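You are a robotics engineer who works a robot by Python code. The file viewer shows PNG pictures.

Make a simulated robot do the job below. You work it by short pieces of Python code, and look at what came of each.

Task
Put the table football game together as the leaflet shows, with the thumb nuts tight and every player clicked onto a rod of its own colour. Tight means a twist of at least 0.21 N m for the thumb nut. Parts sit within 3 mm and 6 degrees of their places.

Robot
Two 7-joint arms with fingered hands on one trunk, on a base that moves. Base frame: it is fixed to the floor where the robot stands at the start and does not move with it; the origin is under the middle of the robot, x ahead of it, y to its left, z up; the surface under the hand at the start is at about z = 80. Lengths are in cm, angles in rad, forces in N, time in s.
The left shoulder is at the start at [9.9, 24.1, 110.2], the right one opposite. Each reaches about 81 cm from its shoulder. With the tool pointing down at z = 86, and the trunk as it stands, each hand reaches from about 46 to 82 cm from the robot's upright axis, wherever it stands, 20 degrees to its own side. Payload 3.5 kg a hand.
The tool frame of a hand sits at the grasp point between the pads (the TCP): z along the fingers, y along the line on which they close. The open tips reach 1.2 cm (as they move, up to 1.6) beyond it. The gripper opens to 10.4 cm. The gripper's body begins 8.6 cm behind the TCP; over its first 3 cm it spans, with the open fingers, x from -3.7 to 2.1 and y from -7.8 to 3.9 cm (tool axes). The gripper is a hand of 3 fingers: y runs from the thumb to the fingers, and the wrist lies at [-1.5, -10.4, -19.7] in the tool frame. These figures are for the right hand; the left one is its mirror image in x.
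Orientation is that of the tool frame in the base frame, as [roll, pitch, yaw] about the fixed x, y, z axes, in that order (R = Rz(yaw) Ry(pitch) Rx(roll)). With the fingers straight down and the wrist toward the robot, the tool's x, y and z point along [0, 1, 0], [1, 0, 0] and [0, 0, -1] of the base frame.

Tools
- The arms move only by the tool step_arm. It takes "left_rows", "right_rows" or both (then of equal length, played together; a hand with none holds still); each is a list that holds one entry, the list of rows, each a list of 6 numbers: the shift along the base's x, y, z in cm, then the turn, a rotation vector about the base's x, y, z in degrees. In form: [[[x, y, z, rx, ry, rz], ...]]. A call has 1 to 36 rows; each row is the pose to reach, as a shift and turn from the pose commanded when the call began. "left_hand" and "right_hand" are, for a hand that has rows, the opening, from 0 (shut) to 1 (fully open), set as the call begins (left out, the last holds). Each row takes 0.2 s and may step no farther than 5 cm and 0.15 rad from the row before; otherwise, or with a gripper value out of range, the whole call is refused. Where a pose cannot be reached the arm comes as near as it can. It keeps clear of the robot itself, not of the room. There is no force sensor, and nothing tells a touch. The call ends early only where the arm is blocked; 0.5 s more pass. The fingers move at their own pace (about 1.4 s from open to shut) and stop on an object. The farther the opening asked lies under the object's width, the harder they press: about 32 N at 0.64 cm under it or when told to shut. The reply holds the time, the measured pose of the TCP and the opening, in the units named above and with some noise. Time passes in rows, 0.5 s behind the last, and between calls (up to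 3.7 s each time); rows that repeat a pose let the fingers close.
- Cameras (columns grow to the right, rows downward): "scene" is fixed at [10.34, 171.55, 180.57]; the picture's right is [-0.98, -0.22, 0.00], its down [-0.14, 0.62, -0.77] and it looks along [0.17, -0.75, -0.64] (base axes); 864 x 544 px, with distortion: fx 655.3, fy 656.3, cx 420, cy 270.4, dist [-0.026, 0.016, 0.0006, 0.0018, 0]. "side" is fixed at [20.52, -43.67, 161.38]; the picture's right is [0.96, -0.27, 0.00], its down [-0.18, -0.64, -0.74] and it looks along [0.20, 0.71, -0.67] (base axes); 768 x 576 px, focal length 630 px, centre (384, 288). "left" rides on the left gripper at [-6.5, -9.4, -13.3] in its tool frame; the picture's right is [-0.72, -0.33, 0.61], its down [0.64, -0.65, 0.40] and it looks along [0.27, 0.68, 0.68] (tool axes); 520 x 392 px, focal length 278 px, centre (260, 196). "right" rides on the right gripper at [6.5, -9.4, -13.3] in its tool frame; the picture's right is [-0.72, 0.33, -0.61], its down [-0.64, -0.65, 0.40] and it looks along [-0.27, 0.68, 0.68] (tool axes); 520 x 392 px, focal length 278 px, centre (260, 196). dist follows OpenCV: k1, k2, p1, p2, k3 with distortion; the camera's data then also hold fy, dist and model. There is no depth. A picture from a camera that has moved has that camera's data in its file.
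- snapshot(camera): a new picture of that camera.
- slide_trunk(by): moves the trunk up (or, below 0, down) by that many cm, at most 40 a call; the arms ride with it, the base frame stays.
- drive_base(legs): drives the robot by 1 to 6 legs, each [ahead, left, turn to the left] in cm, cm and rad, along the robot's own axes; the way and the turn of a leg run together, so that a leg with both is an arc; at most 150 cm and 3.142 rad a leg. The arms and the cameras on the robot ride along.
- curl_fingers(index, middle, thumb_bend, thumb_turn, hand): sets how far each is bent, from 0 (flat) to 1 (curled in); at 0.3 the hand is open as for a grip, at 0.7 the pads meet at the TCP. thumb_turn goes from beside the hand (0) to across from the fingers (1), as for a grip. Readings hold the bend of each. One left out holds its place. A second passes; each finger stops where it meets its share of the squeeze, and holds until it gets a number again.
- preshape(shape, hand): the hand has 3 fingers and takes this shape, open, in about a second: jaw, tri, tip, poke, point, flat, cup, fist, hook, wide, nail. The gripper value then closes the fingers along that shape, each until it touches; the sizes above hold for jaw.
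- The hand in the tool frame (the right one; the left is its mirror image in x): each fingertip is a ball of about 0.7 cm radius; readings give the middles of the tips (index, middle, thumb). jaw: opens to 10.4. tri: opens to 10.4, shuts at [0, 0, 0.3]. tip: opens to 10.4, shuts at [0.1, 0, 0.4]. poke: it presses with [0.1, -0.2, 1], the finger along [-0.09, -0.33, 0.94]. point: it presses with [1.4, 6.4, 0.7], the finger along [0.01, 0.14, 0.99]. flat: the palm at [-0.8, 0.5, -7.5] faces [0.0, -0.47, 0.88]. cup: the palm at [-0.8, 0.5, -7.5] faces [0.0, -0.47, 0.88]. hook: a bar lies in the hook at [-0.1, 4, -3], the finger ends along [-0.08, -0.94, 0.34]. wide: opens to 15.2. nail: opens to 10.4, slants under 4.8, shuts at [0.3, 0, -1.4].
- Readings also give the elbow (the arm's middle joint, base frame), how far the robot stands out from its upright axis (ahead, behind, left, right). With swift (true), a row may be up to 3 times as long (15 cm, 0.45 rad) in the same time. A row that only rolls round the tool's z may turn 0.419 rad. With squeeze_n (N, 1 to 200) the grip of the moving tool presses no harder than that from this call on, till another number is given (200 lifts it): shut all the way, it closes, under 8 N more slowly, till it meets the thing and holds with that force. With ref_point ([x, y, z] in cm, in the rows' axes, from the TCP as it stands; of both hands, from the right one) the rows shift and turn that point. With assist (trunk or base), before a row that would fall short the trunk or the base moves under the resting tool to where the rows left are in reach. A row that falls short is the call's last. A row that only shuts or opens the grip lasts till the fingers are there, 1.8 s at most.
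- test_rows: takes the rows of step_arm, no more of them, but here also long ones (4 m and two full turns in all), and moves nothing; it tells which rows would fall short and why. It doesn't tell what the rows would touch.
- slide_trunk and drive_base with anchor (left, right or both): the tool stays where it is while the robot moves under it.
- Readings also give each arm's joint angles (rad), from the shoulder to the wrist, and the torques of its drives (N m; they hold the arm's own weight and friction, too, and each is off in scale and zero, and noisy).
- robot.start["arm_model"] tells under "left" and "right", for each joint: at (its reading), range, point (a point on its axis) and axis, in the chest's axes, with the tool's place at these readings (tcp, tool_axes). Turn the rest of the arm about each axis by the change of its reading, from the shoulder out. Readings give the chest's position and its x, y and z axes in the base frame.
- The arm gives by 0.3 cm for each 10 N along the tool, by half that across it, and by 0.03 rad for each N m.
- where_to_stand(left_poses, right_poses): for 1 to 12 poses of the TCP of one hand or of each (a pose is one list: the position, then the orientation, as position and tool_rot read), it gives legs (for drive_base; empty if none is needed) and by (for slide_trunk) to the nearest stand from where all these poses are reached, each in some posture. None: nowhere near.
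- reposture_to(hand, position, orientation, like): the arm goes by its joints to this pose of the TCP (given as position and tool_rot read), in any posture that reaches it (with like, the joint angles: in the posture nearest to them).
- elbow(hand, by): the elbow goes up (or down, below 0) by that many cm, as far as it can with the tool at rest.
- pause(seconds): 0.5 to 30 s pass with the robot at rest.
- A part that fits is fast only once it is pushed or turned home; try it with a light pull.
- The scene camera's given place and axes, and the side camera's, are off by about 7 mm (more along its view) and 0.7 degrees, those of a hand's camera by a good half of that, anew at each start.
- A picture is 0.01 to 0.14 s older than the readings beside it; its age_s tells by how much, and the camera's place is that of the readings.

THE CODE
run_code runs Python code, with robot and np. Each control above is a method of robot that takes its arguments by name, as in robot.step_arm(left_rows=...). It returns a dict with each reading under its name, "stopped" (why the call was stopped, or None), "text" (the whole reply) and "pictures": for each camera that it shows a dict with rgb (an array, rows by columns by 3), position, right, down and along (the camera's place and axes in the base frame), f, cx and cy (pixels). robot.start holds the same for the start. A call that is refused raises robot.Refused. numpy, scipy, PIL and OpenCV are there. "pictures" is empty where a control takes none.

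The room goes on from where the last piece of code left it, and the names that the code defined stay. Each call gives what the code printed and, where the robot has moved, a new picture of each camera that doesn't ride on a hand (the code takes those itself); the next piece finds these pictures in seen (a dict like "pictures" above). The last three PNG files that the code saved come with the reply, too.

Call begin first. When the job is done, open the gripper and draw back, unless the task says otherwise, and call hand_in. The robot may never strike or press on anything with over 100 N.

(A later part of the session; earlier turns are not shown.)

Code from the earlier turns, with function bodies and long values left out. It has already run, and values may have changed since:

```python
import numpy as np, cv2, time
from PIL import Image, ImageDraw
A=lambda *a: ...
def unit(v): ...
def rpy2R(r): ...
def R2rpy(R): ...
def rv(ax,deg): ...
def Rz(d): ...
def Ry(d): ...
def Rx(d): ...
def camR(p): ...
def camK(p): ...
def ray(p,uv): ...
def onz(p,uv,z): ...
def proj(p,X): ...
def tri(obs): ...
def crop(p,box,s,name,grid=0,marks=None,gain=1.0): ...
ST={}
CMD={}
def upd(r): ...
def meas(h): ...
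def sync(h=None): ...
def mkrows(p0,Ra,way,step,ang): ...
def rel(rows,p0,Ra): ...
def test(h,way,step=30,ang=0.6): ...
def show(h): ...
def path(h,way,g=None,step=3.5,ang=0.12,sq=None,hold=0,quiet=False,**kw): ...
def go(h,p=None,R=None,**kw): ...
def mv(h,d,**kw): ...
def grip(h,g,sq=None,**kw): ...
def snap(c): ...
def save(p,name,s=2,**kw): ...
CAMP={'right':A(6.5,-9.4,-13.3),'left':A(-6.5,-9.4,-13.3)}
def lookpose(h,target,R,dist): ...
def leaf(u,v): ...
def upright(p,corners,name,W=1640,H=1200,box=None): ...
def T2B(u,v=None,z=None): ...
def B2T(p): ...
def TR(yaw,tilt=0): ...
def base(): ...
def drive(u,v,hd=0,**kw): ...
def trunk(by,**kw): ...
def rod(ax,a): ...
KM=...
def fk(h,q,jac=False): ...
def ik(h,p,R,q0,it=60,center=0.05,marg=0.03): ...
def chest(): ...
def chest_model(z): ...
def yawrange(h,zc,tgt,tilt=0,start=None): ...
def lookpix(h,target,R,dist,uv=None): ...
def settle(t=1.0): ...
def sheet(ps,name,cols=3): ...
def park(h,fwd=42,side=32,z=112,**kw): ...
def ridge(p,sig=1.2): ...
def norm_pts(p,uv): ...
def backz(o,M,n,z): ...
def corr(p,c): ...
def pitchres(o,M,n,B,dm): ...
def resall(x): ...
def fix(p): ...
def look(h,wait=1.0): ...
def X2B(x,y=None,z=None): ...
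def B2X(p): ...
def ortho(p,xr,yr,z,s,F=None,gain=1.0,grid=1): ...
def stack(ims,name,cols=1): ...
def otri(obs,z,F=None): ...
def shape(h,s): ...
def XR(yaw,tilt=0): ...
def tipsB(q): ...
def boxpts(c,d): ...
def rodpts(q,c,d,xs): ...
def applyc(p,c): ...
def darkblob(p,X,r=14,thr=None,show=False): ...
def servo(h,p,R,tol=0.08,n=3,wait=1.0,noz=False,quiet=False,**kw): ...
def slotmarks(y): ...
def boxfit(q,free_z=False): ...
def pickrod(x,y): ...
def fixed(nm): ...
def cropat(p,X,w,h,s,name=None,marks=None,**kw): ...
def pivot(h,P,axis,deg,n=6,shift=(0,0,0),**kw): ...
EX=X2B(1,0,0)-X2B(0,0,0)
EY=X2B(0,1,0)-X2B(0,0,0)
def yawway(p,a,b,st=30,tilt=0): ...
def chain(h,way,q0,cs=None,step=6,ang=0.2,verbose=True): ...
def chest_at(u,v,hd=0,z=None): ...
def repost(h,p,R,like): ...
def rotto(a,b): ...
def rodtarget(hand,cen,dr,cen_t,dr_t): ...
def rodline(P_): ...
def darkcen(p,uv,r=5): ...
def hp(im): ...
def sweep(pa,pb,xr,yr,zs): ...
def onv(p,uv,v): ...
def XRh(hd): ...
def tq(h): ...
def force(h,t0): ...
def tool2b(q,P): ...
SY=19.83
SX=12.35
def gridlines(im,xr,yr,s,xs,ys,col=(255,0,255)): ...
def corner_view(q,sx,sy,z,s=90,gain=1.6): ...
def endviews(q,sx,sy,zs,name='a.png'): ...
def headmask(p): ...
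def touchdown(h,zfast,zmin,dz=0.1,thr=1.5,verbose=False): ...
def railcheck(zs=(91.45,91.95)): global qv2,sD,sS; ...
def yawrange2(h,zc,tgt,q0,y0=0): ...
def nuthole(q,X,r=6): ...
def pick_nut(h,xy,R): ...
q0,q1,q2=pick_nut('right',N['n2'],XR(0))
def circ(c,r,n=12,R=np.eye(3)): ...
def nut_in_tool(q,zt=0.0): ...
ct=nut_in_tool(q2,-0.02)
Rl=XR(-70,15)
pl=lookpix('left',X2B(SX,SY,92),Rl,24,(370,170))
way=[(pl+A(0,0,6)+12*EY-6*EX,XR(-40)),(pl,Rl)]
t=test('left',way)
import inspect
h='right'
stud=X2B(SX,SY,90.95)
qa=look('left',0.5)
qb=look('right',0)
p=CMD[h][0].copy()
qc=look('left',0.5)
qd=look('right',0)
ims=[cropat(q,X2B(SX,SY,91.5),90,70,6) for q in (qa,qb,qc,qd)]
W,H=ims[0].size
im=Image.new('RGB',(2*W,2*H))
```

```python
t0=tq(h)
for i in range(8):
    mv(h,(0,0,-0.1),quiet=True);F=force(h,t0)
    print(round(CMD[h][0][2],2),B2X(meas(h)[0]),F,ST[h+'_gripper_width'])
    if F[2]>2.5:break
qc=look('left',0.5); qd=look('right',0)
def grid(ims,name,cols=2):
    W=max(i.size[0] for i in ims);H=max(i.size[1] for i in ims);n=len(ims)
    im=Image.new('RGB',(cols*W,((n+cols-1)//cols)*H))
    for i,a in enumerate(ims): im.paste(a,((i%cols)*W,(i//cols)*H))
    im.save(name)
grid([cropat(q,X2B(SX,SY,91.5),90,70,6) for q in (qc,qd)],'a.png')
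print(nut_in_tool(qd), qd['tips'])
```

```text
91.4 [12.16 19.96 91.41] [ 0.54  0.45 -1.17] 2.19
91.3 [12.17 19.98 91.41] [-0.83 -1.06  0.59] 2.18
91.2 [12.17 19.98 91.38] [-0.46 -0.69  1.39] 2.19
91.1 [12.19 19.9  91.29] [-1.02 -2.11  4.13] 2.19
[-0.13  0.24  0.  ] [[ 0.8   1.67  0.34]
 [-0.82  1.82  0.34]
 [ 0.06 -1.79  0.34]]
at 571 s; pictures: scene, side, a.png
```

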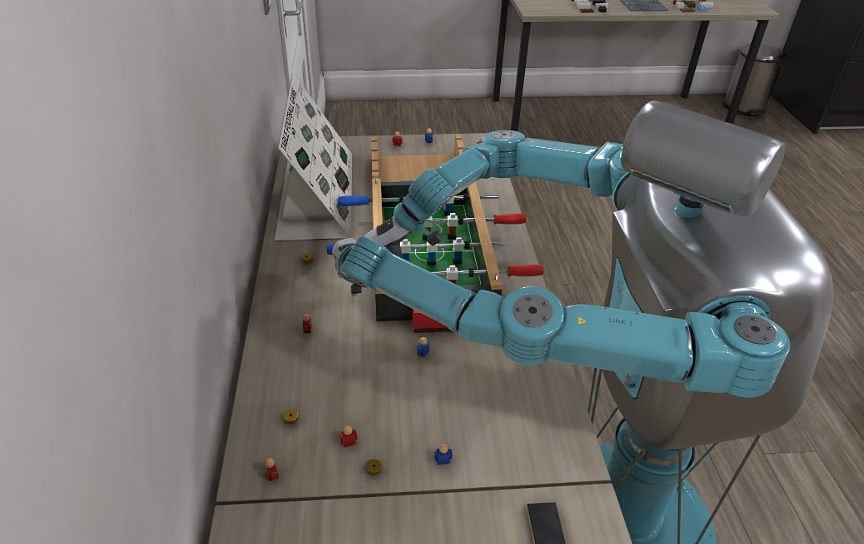

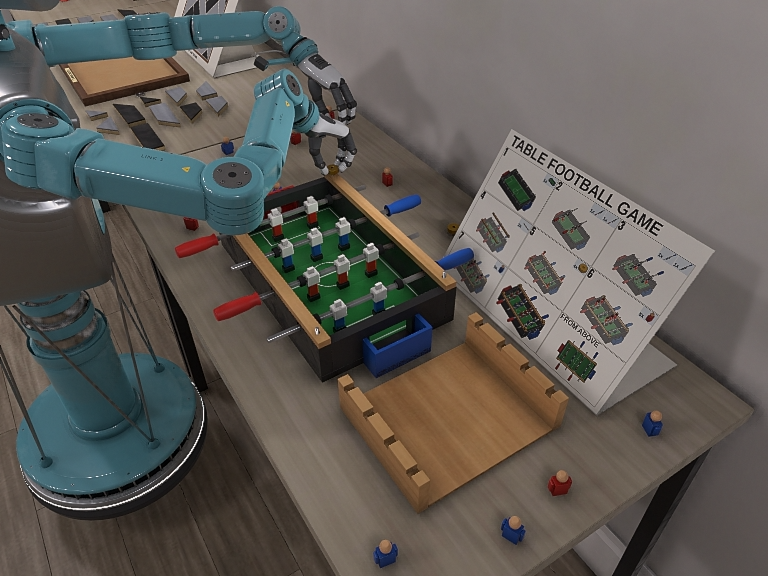

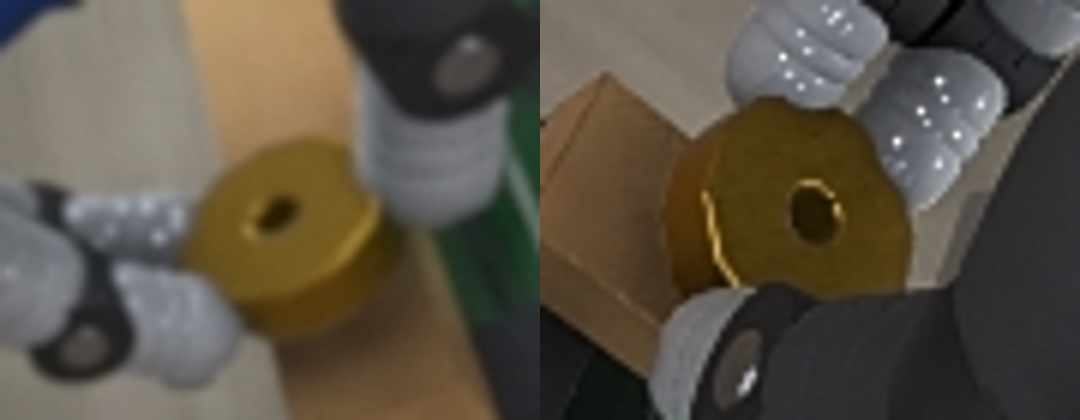

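```python
mv('left',(0,0,6),quiet=True)
p=CMD['left'][0]+Rz(16.58)@A(-2,12,3)
go('left',p,XR(-40,0))
park('left',fwd=38,side=40,z=108)
show('right')
p=CMD['right'][0]
print(test('right',yawway(p,0,-130,10)))
print(test('right',yawway(p,0,130,10)))
```

```text
left p [ 38.44  92.06 106.12] err [-0.05  0.01  0.08] rerr [0.14 0.04 0.23] w 3.1 q [2.093, 0.19, -1.651, 1.084, 1.716, -1.07, 0.232]
left p [  2.19 123.35 108.07] err [ 0.26 -0.02  0.07] rerr [-0.21 -0.1  -0.05] w 3.1 q [2.48, 1.686, -1.593, 2.279, 1.595, -1.607, 0.595]
right p [40.48 71.64 91.31] err [-0.01  0.06  0.21] rerr [ 0.34  0.07 -0.12] w 2.13 q [1.497, 0.789, -1.251, 1.798, 0.88, -1.354, 0.984]
every row is in reach
right fingertips at the last pose, as now bent (base frame): [[40.5, 69.8, 90.9], [38.9, 70.3, 90.9], [41.2, 73.2, 90.9]]
right hand would fall short: row 13 (row 13: the arm is stretched; short by 0.1 cm and 0.087 rad; the last pose is in reach with the trunk moved by -5.0 cm; with assist the robot looks for a place from which the rows are in reach)
right fingertips at the last pose, as now bent (base frame): [[38.5, 71.9, 90.9], [39.4, 73.4, 90.9], [41.8, 70.6, 90.9]]
at 577 s; pictures: scene, side
```

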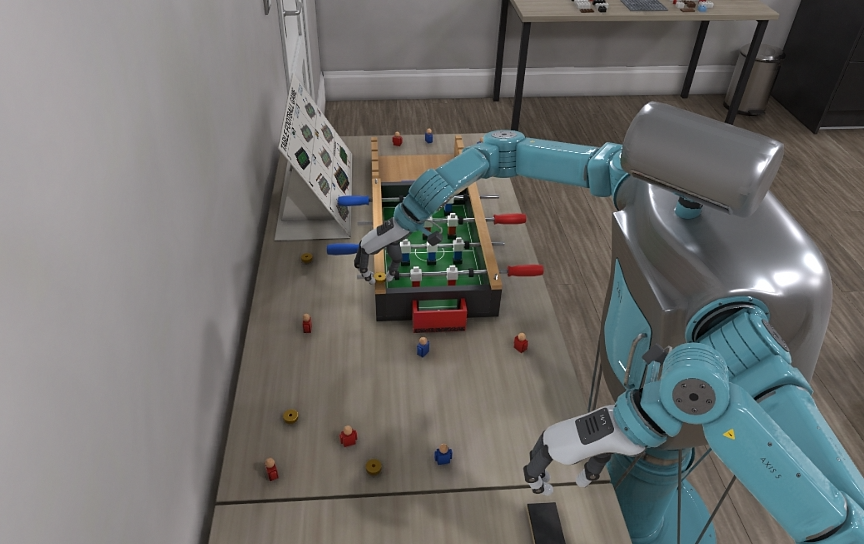

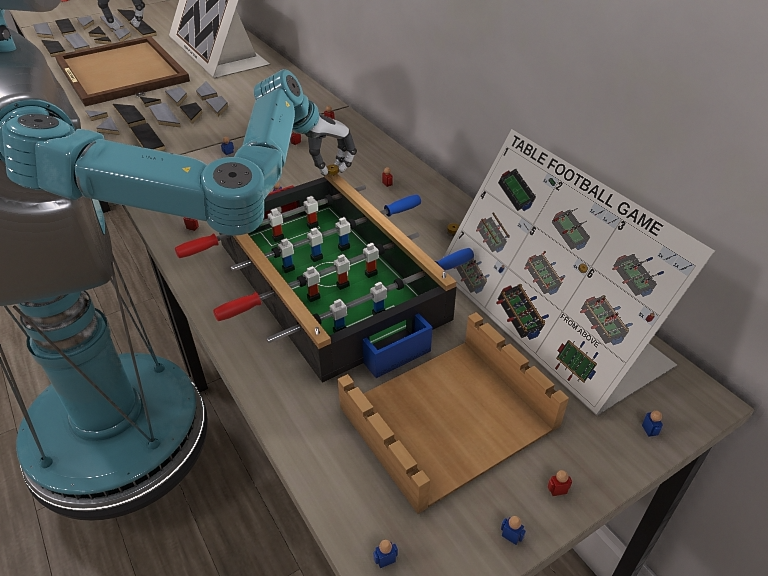

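```python
def wrench(h,dt):
    c,Rc=chest();p,R,J,P=fk(h,ST[h+'_joint angles'],True)
    Jf=np.vstack([Rc@J[:3]/100,Rc@J[3:]/20]).T
    w=1/A(.25,.25,.1,.1,.04,.03,.02)
    # mild prior
    M=np.vstack([Jf*w[:,None],np.diag([1/10,1/10,1/10,1/0.3,1/0.3,1/2.])])
    return -np.linalg.lstsq(M,np.r_[dt*w,np.zeros(6)],rcond=None)[0]
def yawof(h):
    R=CMD[h][1]; y=Rz(-16.58)@R[:,1]; return np.degrees(np.arctan2(y[1],y[0]))
def spin(h,C,ct,a1,z=None,a0=None,st=8,**kw):
    if a0 is None: a0=yawof(h)
    z0=CMD[h][0][2]; z=z0 if z is None else z
    n=max(1,int(np.ceil(abs(a1-a0)/st)));way=[]
    for i in range(1,n+1):
        R=XR(a0+(a1-a0)*i/n);p=C-R@ct;p[2]=z0+(z-z0)*i/n;way.append((p,R))
    return path(h,way,ang=0.149,quiet=True,**kw)
ct=A(-0.03,0.2,0)
C=CMD[h][0]+CMD[h][1]@ct
print(B2X(C),yawof(h))
TL={}
for a in (-25,-50,-75,-100,-120):
    spin(h,C,ct,a);TL[a]=tq(h)
    print(a,B2X(meas(h)[0]+meas(h)[1]@ct),tq(h),ST[h+'_gripper_width'],ST[h+'_joint angles'])
q=look(h,0.5);print(nut_in_tool(q),q['tips'])
cropat(q,X2B(SX,SY,91.5),150,110,6,'a.png')
```

```text
[12.33 19.82 91.1 ] -0.0002611333525723949
-25 [12.33 19.86 91.38] [15.47 -0.39  4.79  3.39  0.47 -0.22  0.1 ] 2.13 [1.501, 0.656, -1.255, 1.759, 0.738, -1.665, 1.398]
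-50 [12.37 19.85 91.26] [17.79 -1.65  4.74  2.96  0.56 -0.31  0.05] 2.13 [1.543, 0.506, -1.292, 1.609, 0.724, -1.92, 1.758]
-75 [12.23 19.94 91.19] [18.37 -2.7   4.73  2.19  0.74 -0.38 -0.05] 2.14 [1.695, 0.375, -1.497, 1.358, 0.962, -2.002, 2.166]
-100 [12.41 19.76 91.24] [19.83 -2.74  5.06  1.69  0.71 -0.45 -0.02] 2.14 [1.801, 0.227, -1.676, 1.031, 1.25, -2.026, 2.466]
-120 [12.18 19.77 91.15] [19.58 -1.91  3.09 -0.08  0.54 -0.52 -0.13] 2.16 [1.847, 0.072, -1.881, 0.668, 1.538, -2.009, 2.613]
[-0.19  0.38  0.  ] [[ 0.79  1.72  0.37]
 [-0.84  1.83  0.2 ]
 [ 0.02 -1.65  0.3 ]]
at 583 s; pictures: scene, side, a.png
```

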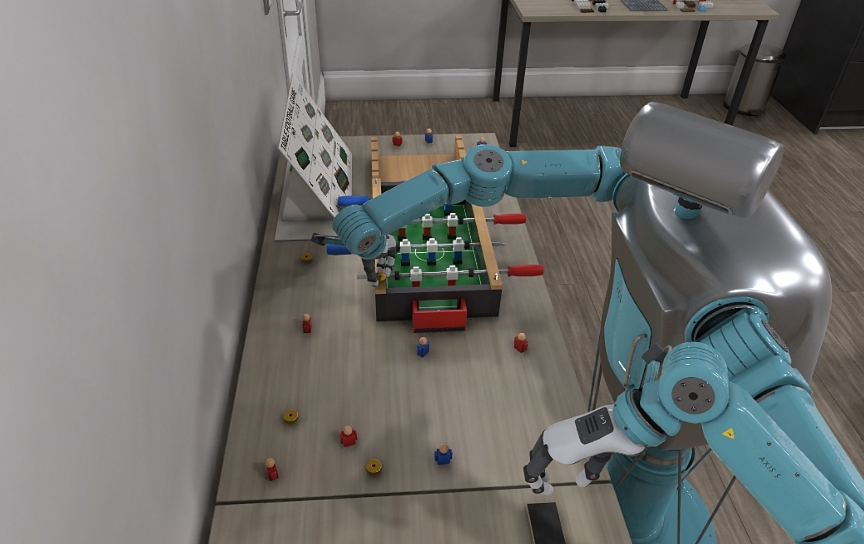

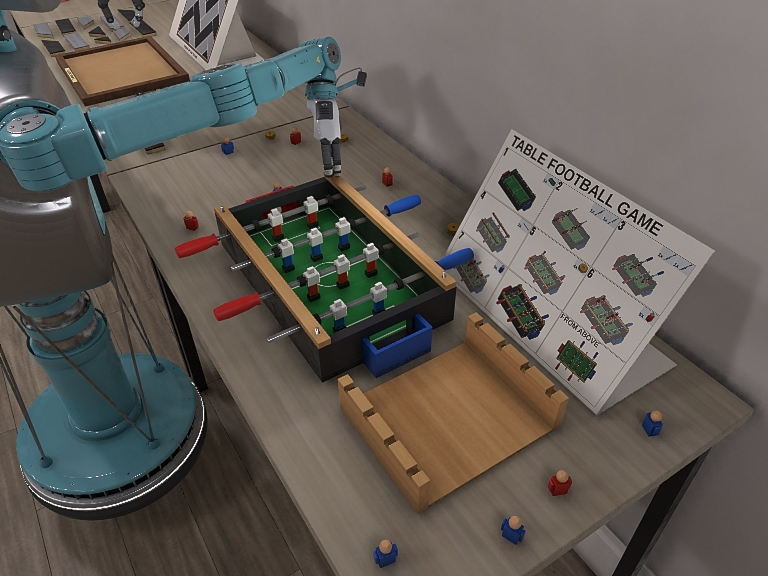

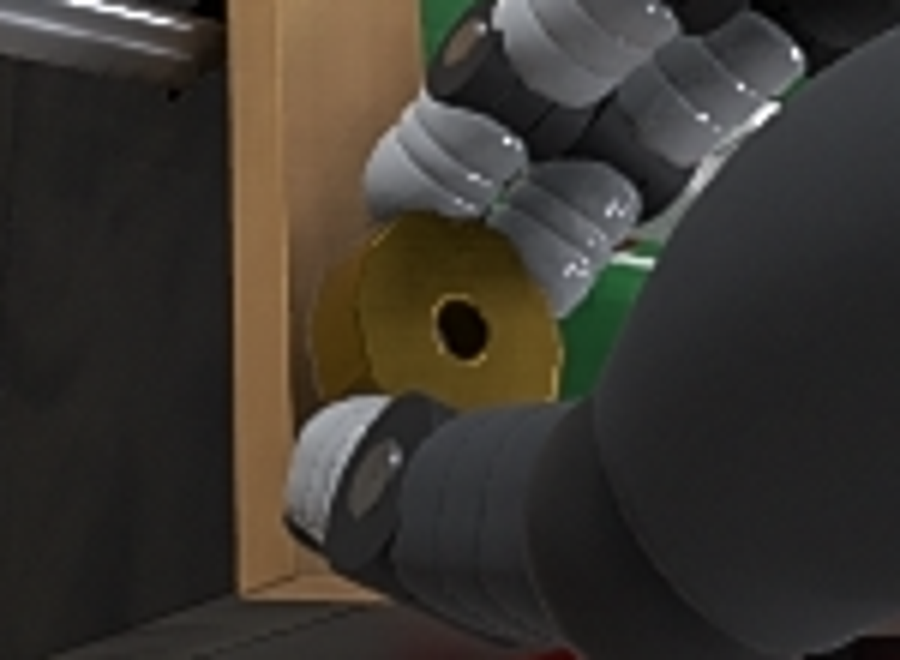

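```python
def nutz(q,xy,z0=91.1):
    uv=nuthole(q,X2B(xy[0],xy[1],z0),7);o,d=ray(q,uv);c=X2B(xy[0],xy[1],0)
    t=((c-o)[:2]@d[:2])/(d[:2]@d[:2]);X=o+t*d;return B2X(X)
grip(h,0.40,quiet=True)
q0=look(h,0.5);print('nut',nutz(q0,(SX,SY)),B2X(q0['hand'][0]))
qs=[q0]
for a in (-50,25,100):
    spin(h,C,ct,a,z=91.2,a0=None if a!=-50 else -120)
    q=look(h,0.7);print(a,'nut',nutz(q,(SX,SY)),B2X(q['hand'][0]+q['hand'][1]@ct),ST[h+'_joint angles']);qs.append(q)
grid([cropat(q,X2B(SX,SY,91.2),100,80,5) for q in qs],'a.png')
```

```text
nut [12.35 19.82 91.65] [12.36 20.   91.24]
-50 nut [12.2  19.82 91.5 ] [12.25 19.95 91.31] [2.061, 0.469, -2.016, 1.611, 1.222, -1.513, 2.033]
25 nut [12.37 19.94 91.42] [12.29 20.1  91.17] [2.068, 0.829, -2.025, 1.719, 1.396, -0.737, 0.574]
100 nut [12.27 19.87 91.53] [12.32 19.96 91.25] [1.78, 0.545, -1.642, 0.873, 2.26, -1.447, -1.475]
at 595 s; pictures: scene, side, a.png
```

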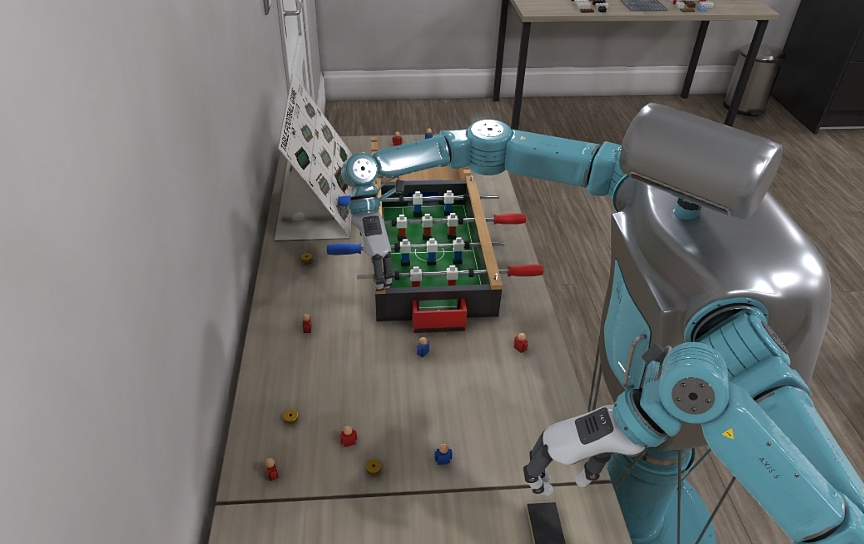

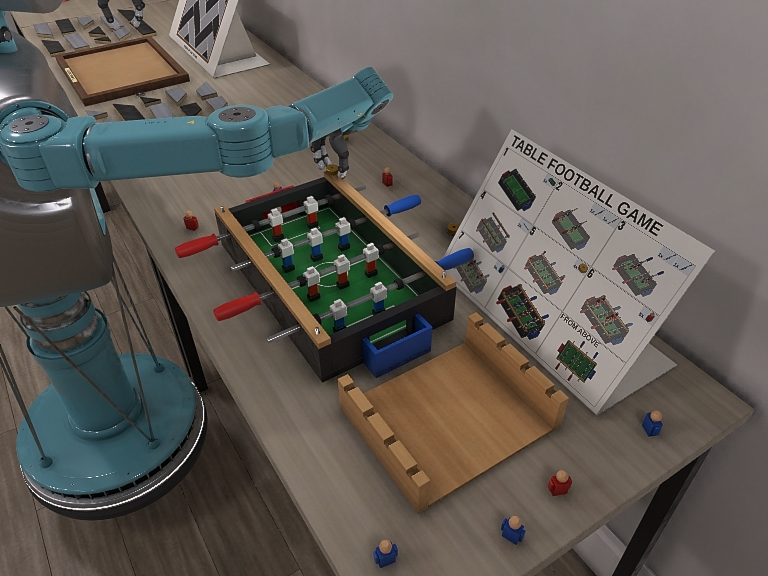

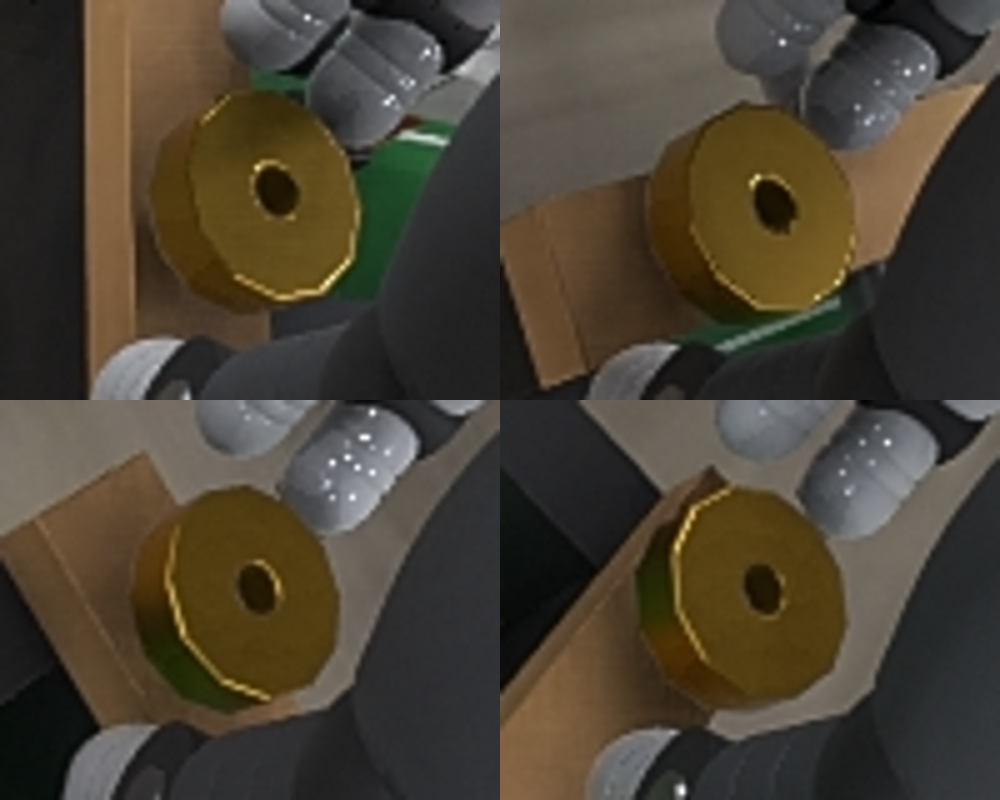

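```python
def stroke(h,C,ct,xy,z,a0=100,a1=-100,dz=0.15,sq=10,n=4,back=True,op=0.40,verbose=True):
    p=CMD[h][0].copy();p[2]=z;go(h,p,None,quiet=True)
    grip(h,0,sq=sq,hold=2,quiet=True)
    log=[]
    for i in range(1,n+1):
        a=a0+(a1-a0)*i/n
        r=spin(h,C,ct,a,z=z-dz*min(1,2*i/n),a0=a0+(a1-a0)*(i-1)/n)
        log.append((a,tq(h),A(ST[h+'_joint angles'])))
        if verbose: print(a,B2X(meas(h)[0]+meas(h)[1]@ct),tq(h),ST[h+'_gripper_width'],np.array(ST[h+'_fingertips'])[:,0])
        if r['stopped']: return log,None
    grip(h,op,quiet=True)
    q=None
    if back:
        spin(h,C,ct,a0,z=z,a0=a1)
        q=look(h,0.7);print('nut',nutz(q,xy),B2X(q['hand'][0]+q['hand'][1]@ct))
    return log,q
C=X2B(SX,SY-0.05,91);qs=[]
for k in range(2):
    lg,q=stroke(h,C,ct,(SX,SY),91.2);qs.append(q)
grid([cropat(q,X2B(SX,SY,91.2),100,80,5) for q in qs],'a.png')
```

```text
50.0 [12.28 19.94 91.05] [17.82 -2.13  6.35 -0.11  0.59  0.03  0.13] 2.09 [ 0.81 -0.92 -0.13]
0.0 [12.3  19.83 91.02] [16.65 -2.56  5.07  0.34  0.46 -0.01  0.12] 2.07 [ 0.81 -0.92  0.02]
-50.0 [12.35 19.79 91.22] [17.75 -2.27  5.37 -0.21  0.39 -0.23  0.03] 2.13 [ 0.86 -0.92  0.02]
-100.0 [12.25 19.81 91.13] [21.33 -2.19  5.06 -0.93  0.32 -0.17  0.12] 2.06 [ 0.86 -0.92 -0.04]
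nut [12.25 19.87 91.49] [12.21 19.85 91.29]
50.0 [12.21 19.96 91.21] [19.57  0.56  5.81 -1.11  0.11  0.24  0.04] 2.03 [ 0.85 -0.9  -0.02]
0.0 [12.4  19.94 91.2 ] [16.5  -2.12  4.93 -0.35  0.15 -0.35  0.07] 2.07 [ 0.85 -0.83 -0.02]
-50.0 [12.36 19.75 91.22] [18.3  -0.44  4.47 -0.07  0.34 -0.22  0.04] 2.05 [ 0.85 -0.73  0.01]
-100.0 [12.32 19.7  91.07] [19.14 -2.26  4.55 -0.57  0.82 -0.44 -0.04] 2.07 [ 0.9  -0.73  0.05]
nut [12.25 19.88 91.43] [12.34 19.96 91.26]
at 629 s; pictures: scene, side, a.png
```

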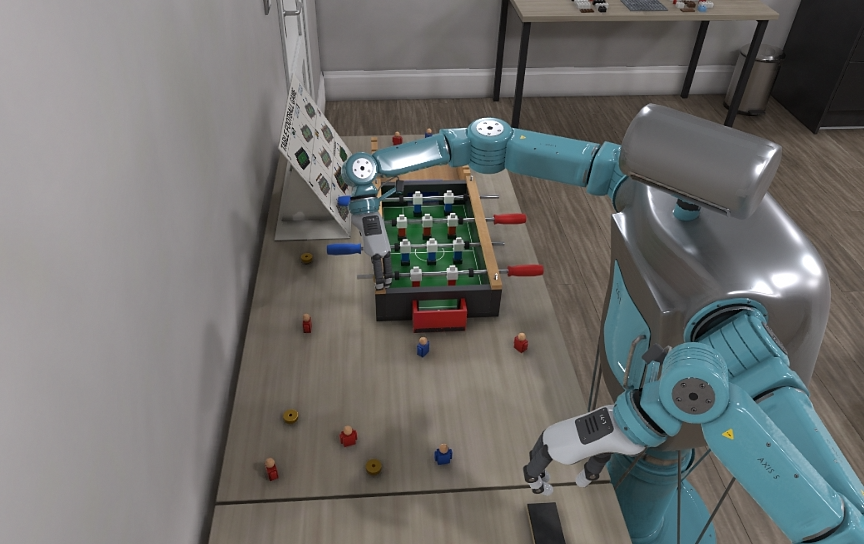

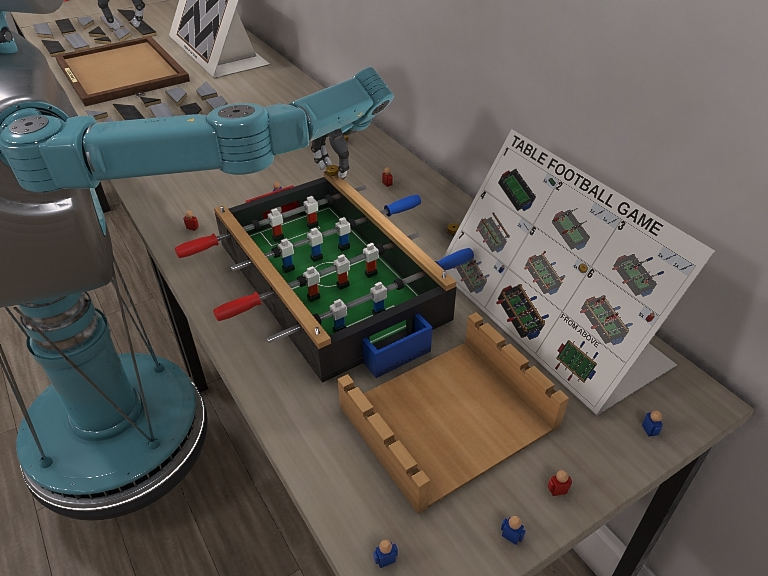

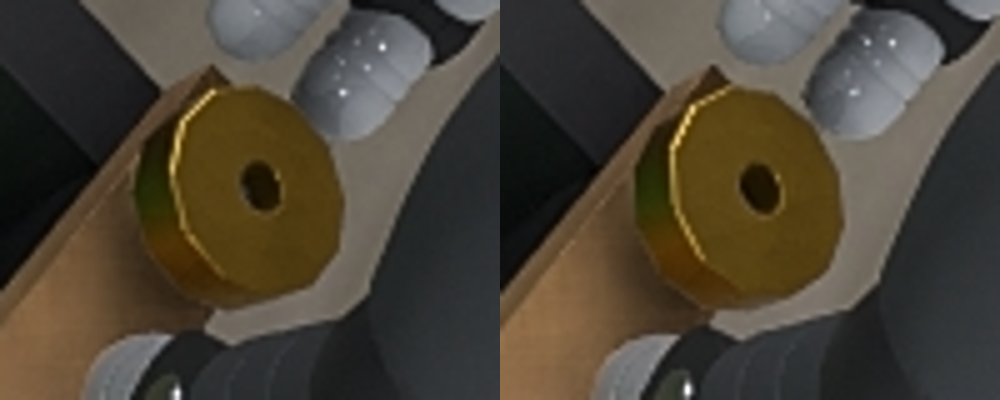

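```python
z=91.15
for k in range(4):
    lg,q=stroke(h,C,ct,(SX,SY),z,dz=0.1);qs.append(q);z-=0.05
    print(ST[h+'_joint angles'])
grid([cropat(q,X2B(SX,SY,91.2),100,80,4) for q in qs],'a.png',3)
```

```text
50.0 [12.28 20.03 91.2 ] [17.78 -3.08  5.96  2.01  0.92  0.17  0.35] 1.91 [ 0.89 -0.95 -0.1 ]
0.0 [12.33 19.82 91.23] [17.01 -5.03  6.89  0.61  0.12  0.72  0.33] 1.91 [ 0.89 -0.93  0.17]
-50.0 [12.34 19.7  91.12] [18.93 -2.32  5.38 -1.6  -0.49  0.33  0.39] 1.91 [ 0.89 -0.91 -0.02]
-100.0 [12.15 19.77 91.08] [21.55 -0.62  4.11 -2.75 -0.43  0.11  0.21] 1.9 [ 0.89 -0.91  0.04]
nut [12.26 19.87 91.38] [12.37 19.88 91.31]
[1.822, 0.55, -1.705, 0.885, 2.313, -1.431, -1.48]
50.0 [12.32 19.95 91.1 ] [17.65 -2.94  6.34 -0.38  0.6   0.16  0.14] 2.0 [ 0.92 -0.85 -0.09]
0.0 [12.32 19.93 91.17] [17.3  -4.02  6.61 -0.77 -0.03  0.39  0.25] 1.98 [ 0.92 -0.85  0.03]
-50.0 [12.28 19.77 91.09] [19.4  -3.11  6.17 -1.36 -0.11  0.27  0.17] 2.07 [ 0.92 -0.85  0.19]
-100.0 [12.32 19.78 91.11] [21.88 -0.84  4.64 -2.13 -0.15 -0.08  0.26] 2.06 [ 0.92 -0.82  0.11]
nut [12.21 19.89 91.41] [12.18 19.96 91.32]
[1.817, 0.56, -1.679, 0.904, 2.293, -1.436, -1.466]
50.0 [12.3  20.09 91.08] [18.72 -1.93  6.24 -1.05  0.29  0.16  0.03] 2.12 [ 0.93 -0.91  0.04]
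0.0 [12.43 19.87 90.99] [16.02 -2.97  5.15 -0.77  0.22 -0.05  0.  ] 2.12 [ 0.93 -0.91  0.04]
-50.0 [12.35 19.69 91.08] [16.91 -2.57  5.06  0.19  0.65 -0.31  0.  ] 2.12 [ 0.98 -0.73  0.02]
-100.0 [12.32 19.84 91.  ] [20.51 -2.31  4.46 -1.14  0.48 -0.39  0.04] 2.12 [ 0.98 -0.73  0.02]
nut [12.21 19.89 91.33] [12.28 19.88 91.13]
[1.805, 0.557, -1.66, 0.894, 2.274, -1.44, -1.464]
50.0 [12.33 19.86 91.01] [18.52 -2.57  6.05  0.61  0.62  0.42  0.22] 2.04 [ 0.75 -0.91 -0.09]
0.0 [12.44 19.67 90.96] [17.1  -5.08  7.1  -0.21  0.06  0.75  0.37] 1.95 [ 0.75 -0.91  0.  ]
-50.0 [12.33 19.81 91.01] [19.82 -2.23  5.78 -2.64 -0.72  0.29  0.41] 1.94 [ 0.75 -0.91  0.  ]
-100.0 [12.06 19.84 90.93] [21.91  0.54  4.17 -2.42 -0.6   0.    0.29] 1.97 [ 0.92 -0.91  0.  ]
nut [12.3  19.85 91.35] [12.4  19.83 91.1 ]
[1.81, 0.559, -1.667, 0.892, 2.288, -1.442, -1.471]
at 698 s; pictures: scene, side, a.png
```

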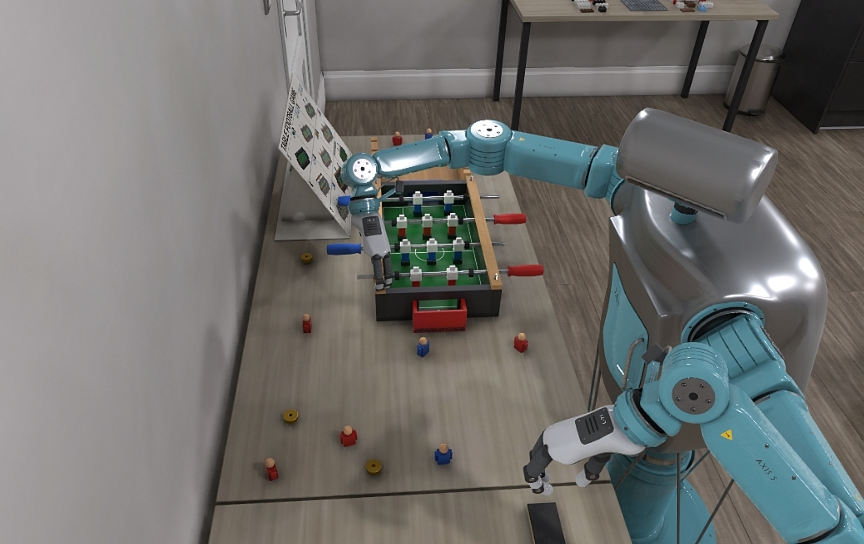

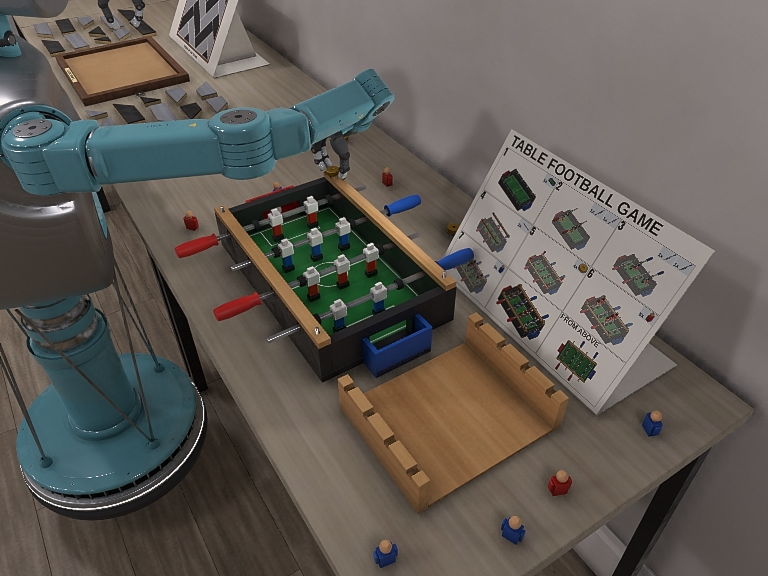

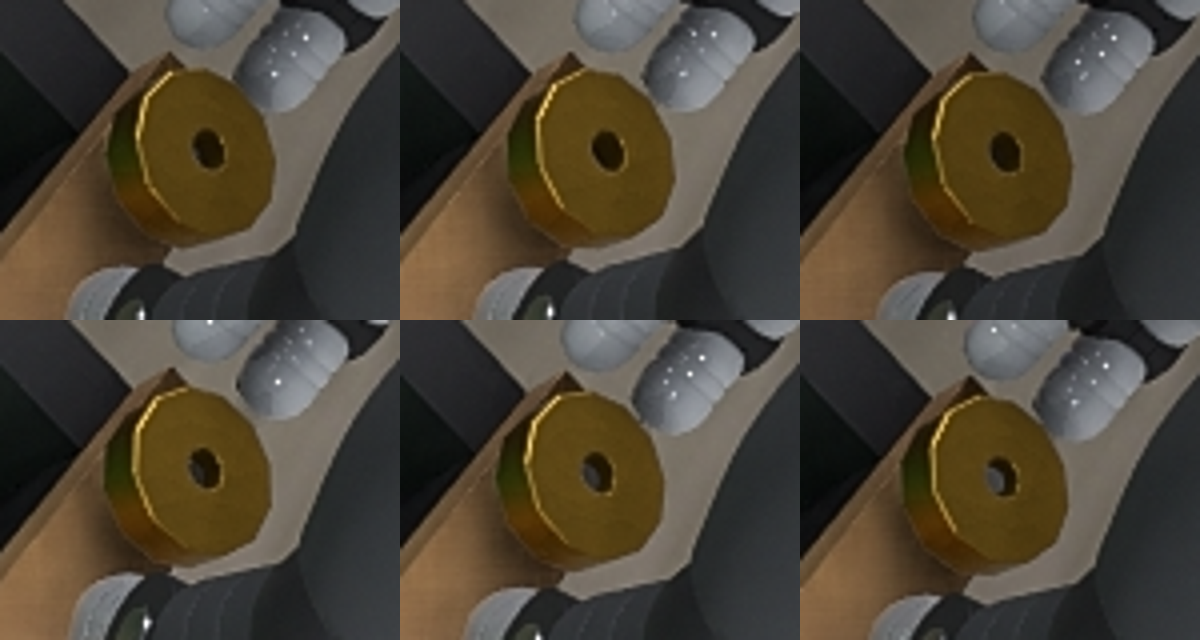

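```python
print(ST['chest position'],B2X(meas('left')[0]))
def fkfull(h,q):
    m=KM[h];R=np.eye(3);t=np.zeros(3);P=[];Z=[];Rs=[]
    for i in range(7):
        P.append(R@m['pt'][i]+t);Z.append(R@m['ax'][i])
        Ri=rod(m['ax'][i],q[i]-m['at'][i]); t=t+R@(m['pt'][i]-Ri@m['pt'][i]); R=R@Ri;Rs.append(R)
    return np.array(P)/100,np.array(Z),Rs
def regr(h,q,Rc):
    P,Z,Rs=fkfull(h,q);g=Rc.T@A(0,0,9.81);Y=np.zeros((7,28))
    for j in range(7):
        for i in range(j+1):
            Y[i,4*j]=Z[i]@np.cross(P[j]-P[i],g)
            for k in range(3): Y[i,4*j+1+k]=0.1*Z[i]@np.cross(Rs[j][:,k],g)
    return Y
DATA={'left':[],'right':[]}
def rec(h,qprev):
    q=A(ST[h+'_joint angles']);d=q-qprev
    return dict(q=q,t=tq(h),Rc=chest()[1],s=np.tanh(d/0.015),d=d,yaw=yawof(h))
def jq(h): return A(ST[h+'_joint angles'])
for rep in range(2):
    for a in list(np.arange(87.5-rep*4,-101,-12.5))+list(np.arange(-80,101,20)):
        q0=jq(h);spin(h,C,ct,a,z=91.2);DATA[h].append(rec(h,q0))
for d in DATA[h][:26]: print(round(d['yaw']),d['t'],d['s'])
```

```text
[-15.94, 76.56, 111.7] [ -9.93  80.29 107.87]
87 [19.8  -0.54  5.57 -0.2   0.65  0.07  0.07] [ 1.    1.   -1.    1.   -0.54  1.    1.  ]
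75 [19.68 -0.29  5.9   0.43  0.68  0.19  0.09] [ 0.95  1.   -0.97  1.   -1.    1.    1.  ]
62 [18.3  -0.64  6.31  0.18  0.55  0.26  0.04] [ 1.  1. -1.  1. -1.  1.  1.]
50 [17.86 -2.52  6.43 -0.63  0.52  0.33  0.05] [ 1.    0.97 -1.    1.   -1.    1.    1.  ]
37 [18.5  -2.03  6.01 -0.42  0.22  0.31  0.17] [ 1.   -0.32 -1.    1.   -1.    1.    1.  ]
25 [18.25 -3.59  5.97 -0.88  0.1   0.29  0.12] [ 1.   -0.93 -1.    1.   -1.   -0.38  1.  ]
12 [17.97 -3.46  6.13 -0.75 -0.04  0.17  0.15] [ 0.85 -0.98 -0.63  1.   -1.   -1.    1.  ]
0 [17.65 -3.17  5.94 -1.17 -0.07  0.06  0.08] [-0.32 -0.99  0.79  0.94 -1.   -1.    1.  ]
-13 [18.55 -2.28  5.63 -0.77 -0.15 -0.08  0.08] [-0.44 -1.   -0.13 -0.54 -0.95 -1.    1.  ]
-25 [18.37 -2.17  5.7  -1.54 -0.15 -0.19  0.15] [-0.79 -1.    0.89 -0.98  0.92 -1.    1.  ]
-38 [18.49 -1.96  5.38 -1.79 -0.2  -0.18  0.07] [ 0.  -1.  -0.2 -1.   1.  -1.   1. ]
-50 [19.11 -1.52  5.18 -1.65 -0.2  -0.31  0.12] [-0.95 -1.    0.9  -1.    1.   -1.    1.  ]
-63 [19.73 -0.7   4.93 -1.45 -0.13 -0.31  0.14] [-0.89 -1.    0.13 -1.    1.   -1.    1.  ]
-75 [20.32 -0.74  4.77 -1.91 -0.15 -0.41  0.14] [-0.99 -1.    0.91 -1.    1.   -1.    1.  ]
-88 [21.06 -0.58  4.48 -1.76 -0.12 -0.46  0.17] [-0.99 -1.    0.91 -1.    1.   -1.    1.  ]
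-100 [21.71  0.42  4.05 -1.46 -0.15 -0.39  0.17] [-0.99 -1.   -0.38 -1.    1.   -1.    1.  ]
-80 [21.24  0.23  4.73 -1.77 -0.12 -0.34  0.14] [ 1.    1.   -0.32  1.   -1.    1.   -1.  ]
-60 [19.97 -0.05  5.2  -1.97 -0.11 -0.3   0.17] [ 1.    1.   -0.96  1.   -1.    1.   -1.  ]
-40 [18.95 -1.78  5.4  -1.71 -0.19 -0.21  0.13] [ 1.    1.   -0.98  1.   -1.    1.   -1.  ]
-20 [19.   -1.17  5.84 -1.02 -0.14 -0.14  0.16] [ 0.58  1.    0.32  1.   -1.    1.   -1.  ]
0 [17.33 -1.58  6.01 -1.3  -0.04  0.17  0.1 ] [ 0.    1.   -0.63  0.83  0.7   1.   -1.  ]
20 [18.39 -3.44  5.93 -0.96  0.03  0.23  0.17] [-0.85  1.    0.13 -1.    1.    1.   -1.  ]
40 [18.73 -2.51  6.03 -0.39  0.24  0.37  0.18] [-1.    0.92  1.   -1.    1.    1.   -1.  ]
60 [19.56 -2.39  5.84 -0.2   0.44  0.29  0.18] [-1.   -0.58  1.   -1.    1.   -1.   -1.  ]
80 [19.88  0.47  5.78  0.68  0.63  0.15  0.1 ] [-1. -1.  1. -1.  1. -1. -1.]
100 [20.99 -0.98  4.72  0.6   0.66 -0.01  0.19] [-0.98 -1.    0.99 -1.    1.   -1.   -1.  ]
at 746 s; pictures: scene, side
```

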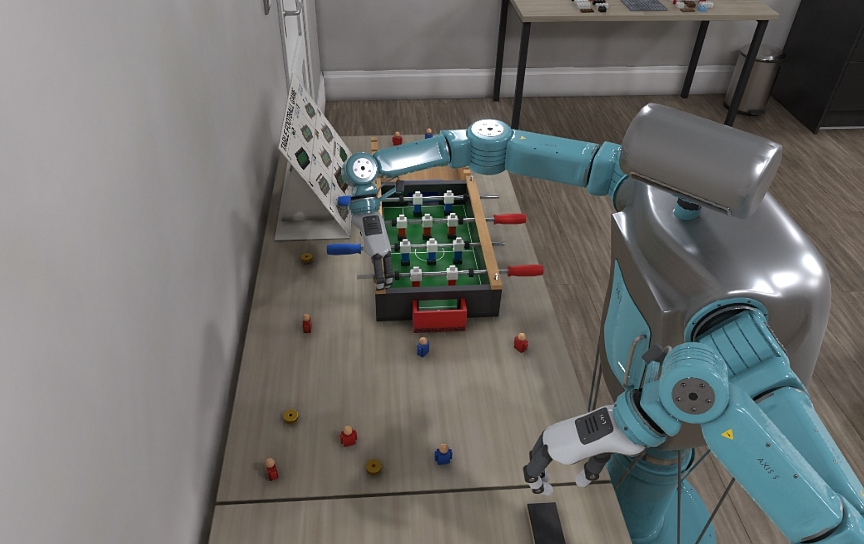

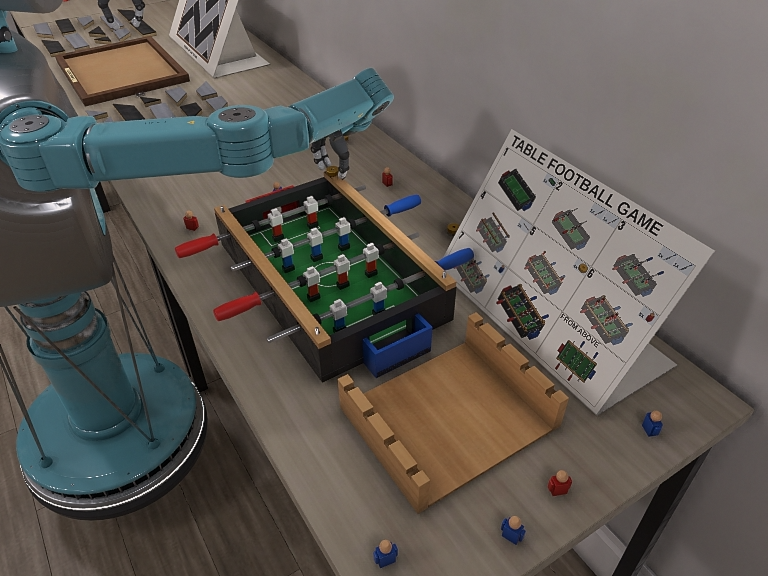

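```python
GM={}
SIG=A(.5,.5,.15,.25,.04,.04,.035)
def fitg(h):
    D=DATA[h];rows=[];b=[]
    for d in D:
        Y=np.hstack([regr(h,d['q'],d['Rc']),np.eye(7),np.diag(d['s'])]);rows.append(Y/SIG[:,None]);b.append(d['t']/SIG)
    M=np.vstack(rows);b=np.concatenate(b)
    pr=np.r_[np.full(28,1/3.),1/(SIG*3),1/SIG]
    th=np.linalg.lstsq(np.vstack([M,np.diag(pr)]),np.r_[b,np.zeros(42)],rcond=None)[0]
    res=(b-M@th).reshape(-1,7)*SIG;GM[h]=th
    print('n',len(D),'res',res.std(0).round(3),'off',th[28:35],'fric',th[35:].round(3));return res
res=fitg('right')
def resid(h,s=None):
    return tq(h)-regr(h,jq(h),chest()[1])@GM[h][:28]-GM[h][28:35]-(0 if s is None else GM[h][35:]*s)
def wrench(h,dt,cov=False,pm=0.15):
    c,Rc=chest();p,R,J,P=fk(h,ST[h+'_joint angles'],True)
    Jf=np.vstack([Rc@J[:3]/100,Rc@J[3:]/20]).T
    M=np.vstack([Jf/SIG[:,None],np.diag([1/15,1/15,1/15,1/pm,1/pm,1/2.])])
    x=-np.linalg.lstsq(M,np.r_[dt/SIG,np.zeros(6)],rcond=None)[0]
    if cov: return x,np.sqrt(np.diag(np.linalg.inv(M.T@M)))
    return x
print(wrench(h,resid(h),True))
print(ST['chest position'])
rr=[]
for i in range(8):
    upd(robot.pause(seconds=0.5));rr.append(resid(h))
print(np.array(rr))
```

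```text
n 51 res [0.42 0.53 0.16 0.28 0.04 0.04 0.04] off [ 0.43 -0.3   0.12  0.76  0.24 -0.07  0.1 ] fric [ 0.1   0.3   0.03  0.01 -0.01  0.   -0.01]
(array([-0.04,  0.24, -0.96,  0.11,  0.03,  0.02]), array([0.74, 0.55, 0.53, 0.11, 0.14, 0.09]))
[-16.24, 76.53, 112.56]
[[ 0.65  0.89  0.18  0.47 -0.01  0.03  0.03]
 [ 0.23  0.87  0.13  0.24  0.02 -0.02 -0.01]
 [ 0.18  0.28  0.19  0.3   0.03 -0.02  0.01]
 [ 0.13 -0.09  0.17  0.19  0.03 -0.02 -0.01]
 [ 0.16  0.09  0.15  0.25  0.02 -0.02 -0.  ]
 [ 0.18  0.18  0.12  0.21  0.01 -0.01 -0.  ]
 [ 0.15  0.3   0.13  0.25  0.01 -0.01 -0.  ]
 [ 0.24  0.19  0.24  0.22  0.01 -0.02 -0.01]]
at 750 s; pictures: scene, side
```

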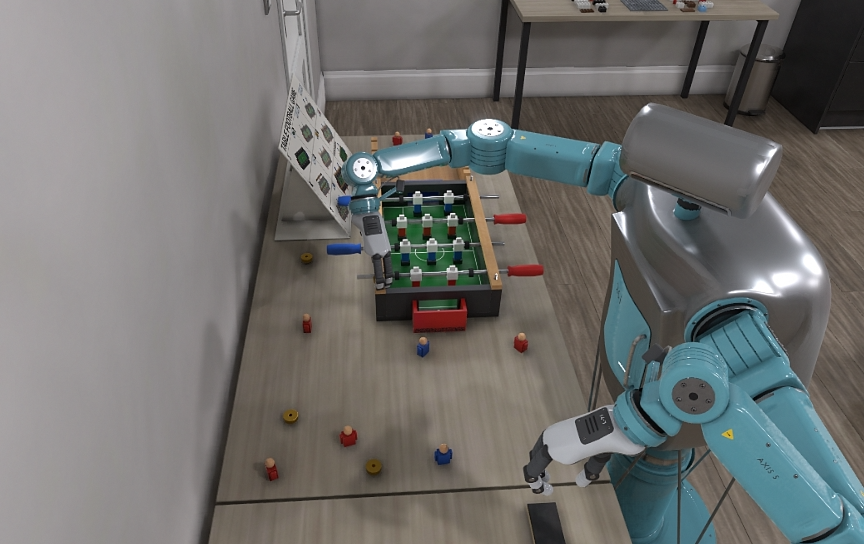

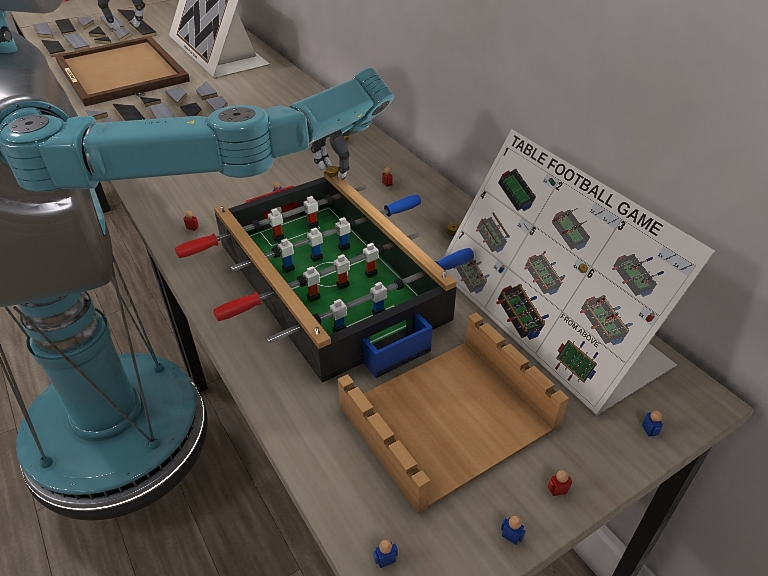

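```python
def wt(h,dt=None):
    w=wrench(h,resid(h) if dt is None else dt);R=meas(h)[1];return np.r_[R.T@w[:3],w[5]]
def stroke(h,C,ct,xy,z,a0=100,a1=-100,dz=0.05,sq=10,n=4,op=0.40,lim=0.2):
    p=CMD[h][0].copy();p[2]=z;go(h,p,None,quiet=True)
    grip(h,0,sq=sq,hold=2,quiet=True)
    out=[];tight=False
    for i in range(1,n+1):
        a=a0+(a1-a0)*i/n
        r=spin(h,C,ct,a,z=z-dz*i/n,a0=a0+(a1-a0)*(i-1)/n)
        w=wt(h);out.append(f"{a:.0f}: F {w[0]:.0f},{w[1]:.0f},{w[2]:.0f} M {w[3]:.2f} w {ST[h+'_gripper_width']}")
        if r['stopped']: print(out);return None,True
        if w[3]>lim:
            settle(1);w=wt(h);out.append(f"rest M {w[3]:.2f}")
            if w[3]>lim: tight=True;break
    print(' | '.join(out))
    grip(h,op,quiet=True)
    spin(h,C,ct,a0,z=z,a0=a)
    q=look(h,0.7);print('   nut',nutz(q,xy,z+0.2),B2X(q['hand'][0]+q['hand'][1]@ct))
    return q,tight
z=90.98
for k in range(4):
    q,t=stroke(h,C,ct,(SX,SY),z);qs.append(q);z-=0.04
    if t:break
grid([cropat(q,X2B(SX,SY,91.2),100,80,4) for q in qs[-6:]],'a.png',3)
```

```text
50: F 2,3,1 M -0.13 w 2.1 | 0: F 3,-0,2 M -0.20 w 2.22 | -50: F 2,0,0 M -0.13 w 2.19 | -100: F 3,-0,-0 M 0.04 w 2.02
   nut [12.22 19.89 91.32] [12.27 19.84 91.13]
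50: F 3,2,0 M 0.16 w 1.96 | 0: F 7,-1,0 M -0.06 w 1.74 | -50: F 4,1,-0 M 0.19 w 1.88 | -100: F 4,1,-2 M 0.05 w 1.83
   nut [12.22 19.89 91.14] [12.25 19.75 90.91]
50: F -3,-0,-0 M 0.23 w 1.81 | rest M 0.41
   nut [12.16 19.91 91.16] [12.21 19.93 90.94]
at 794 s; pictures: scene, side, a.png
```

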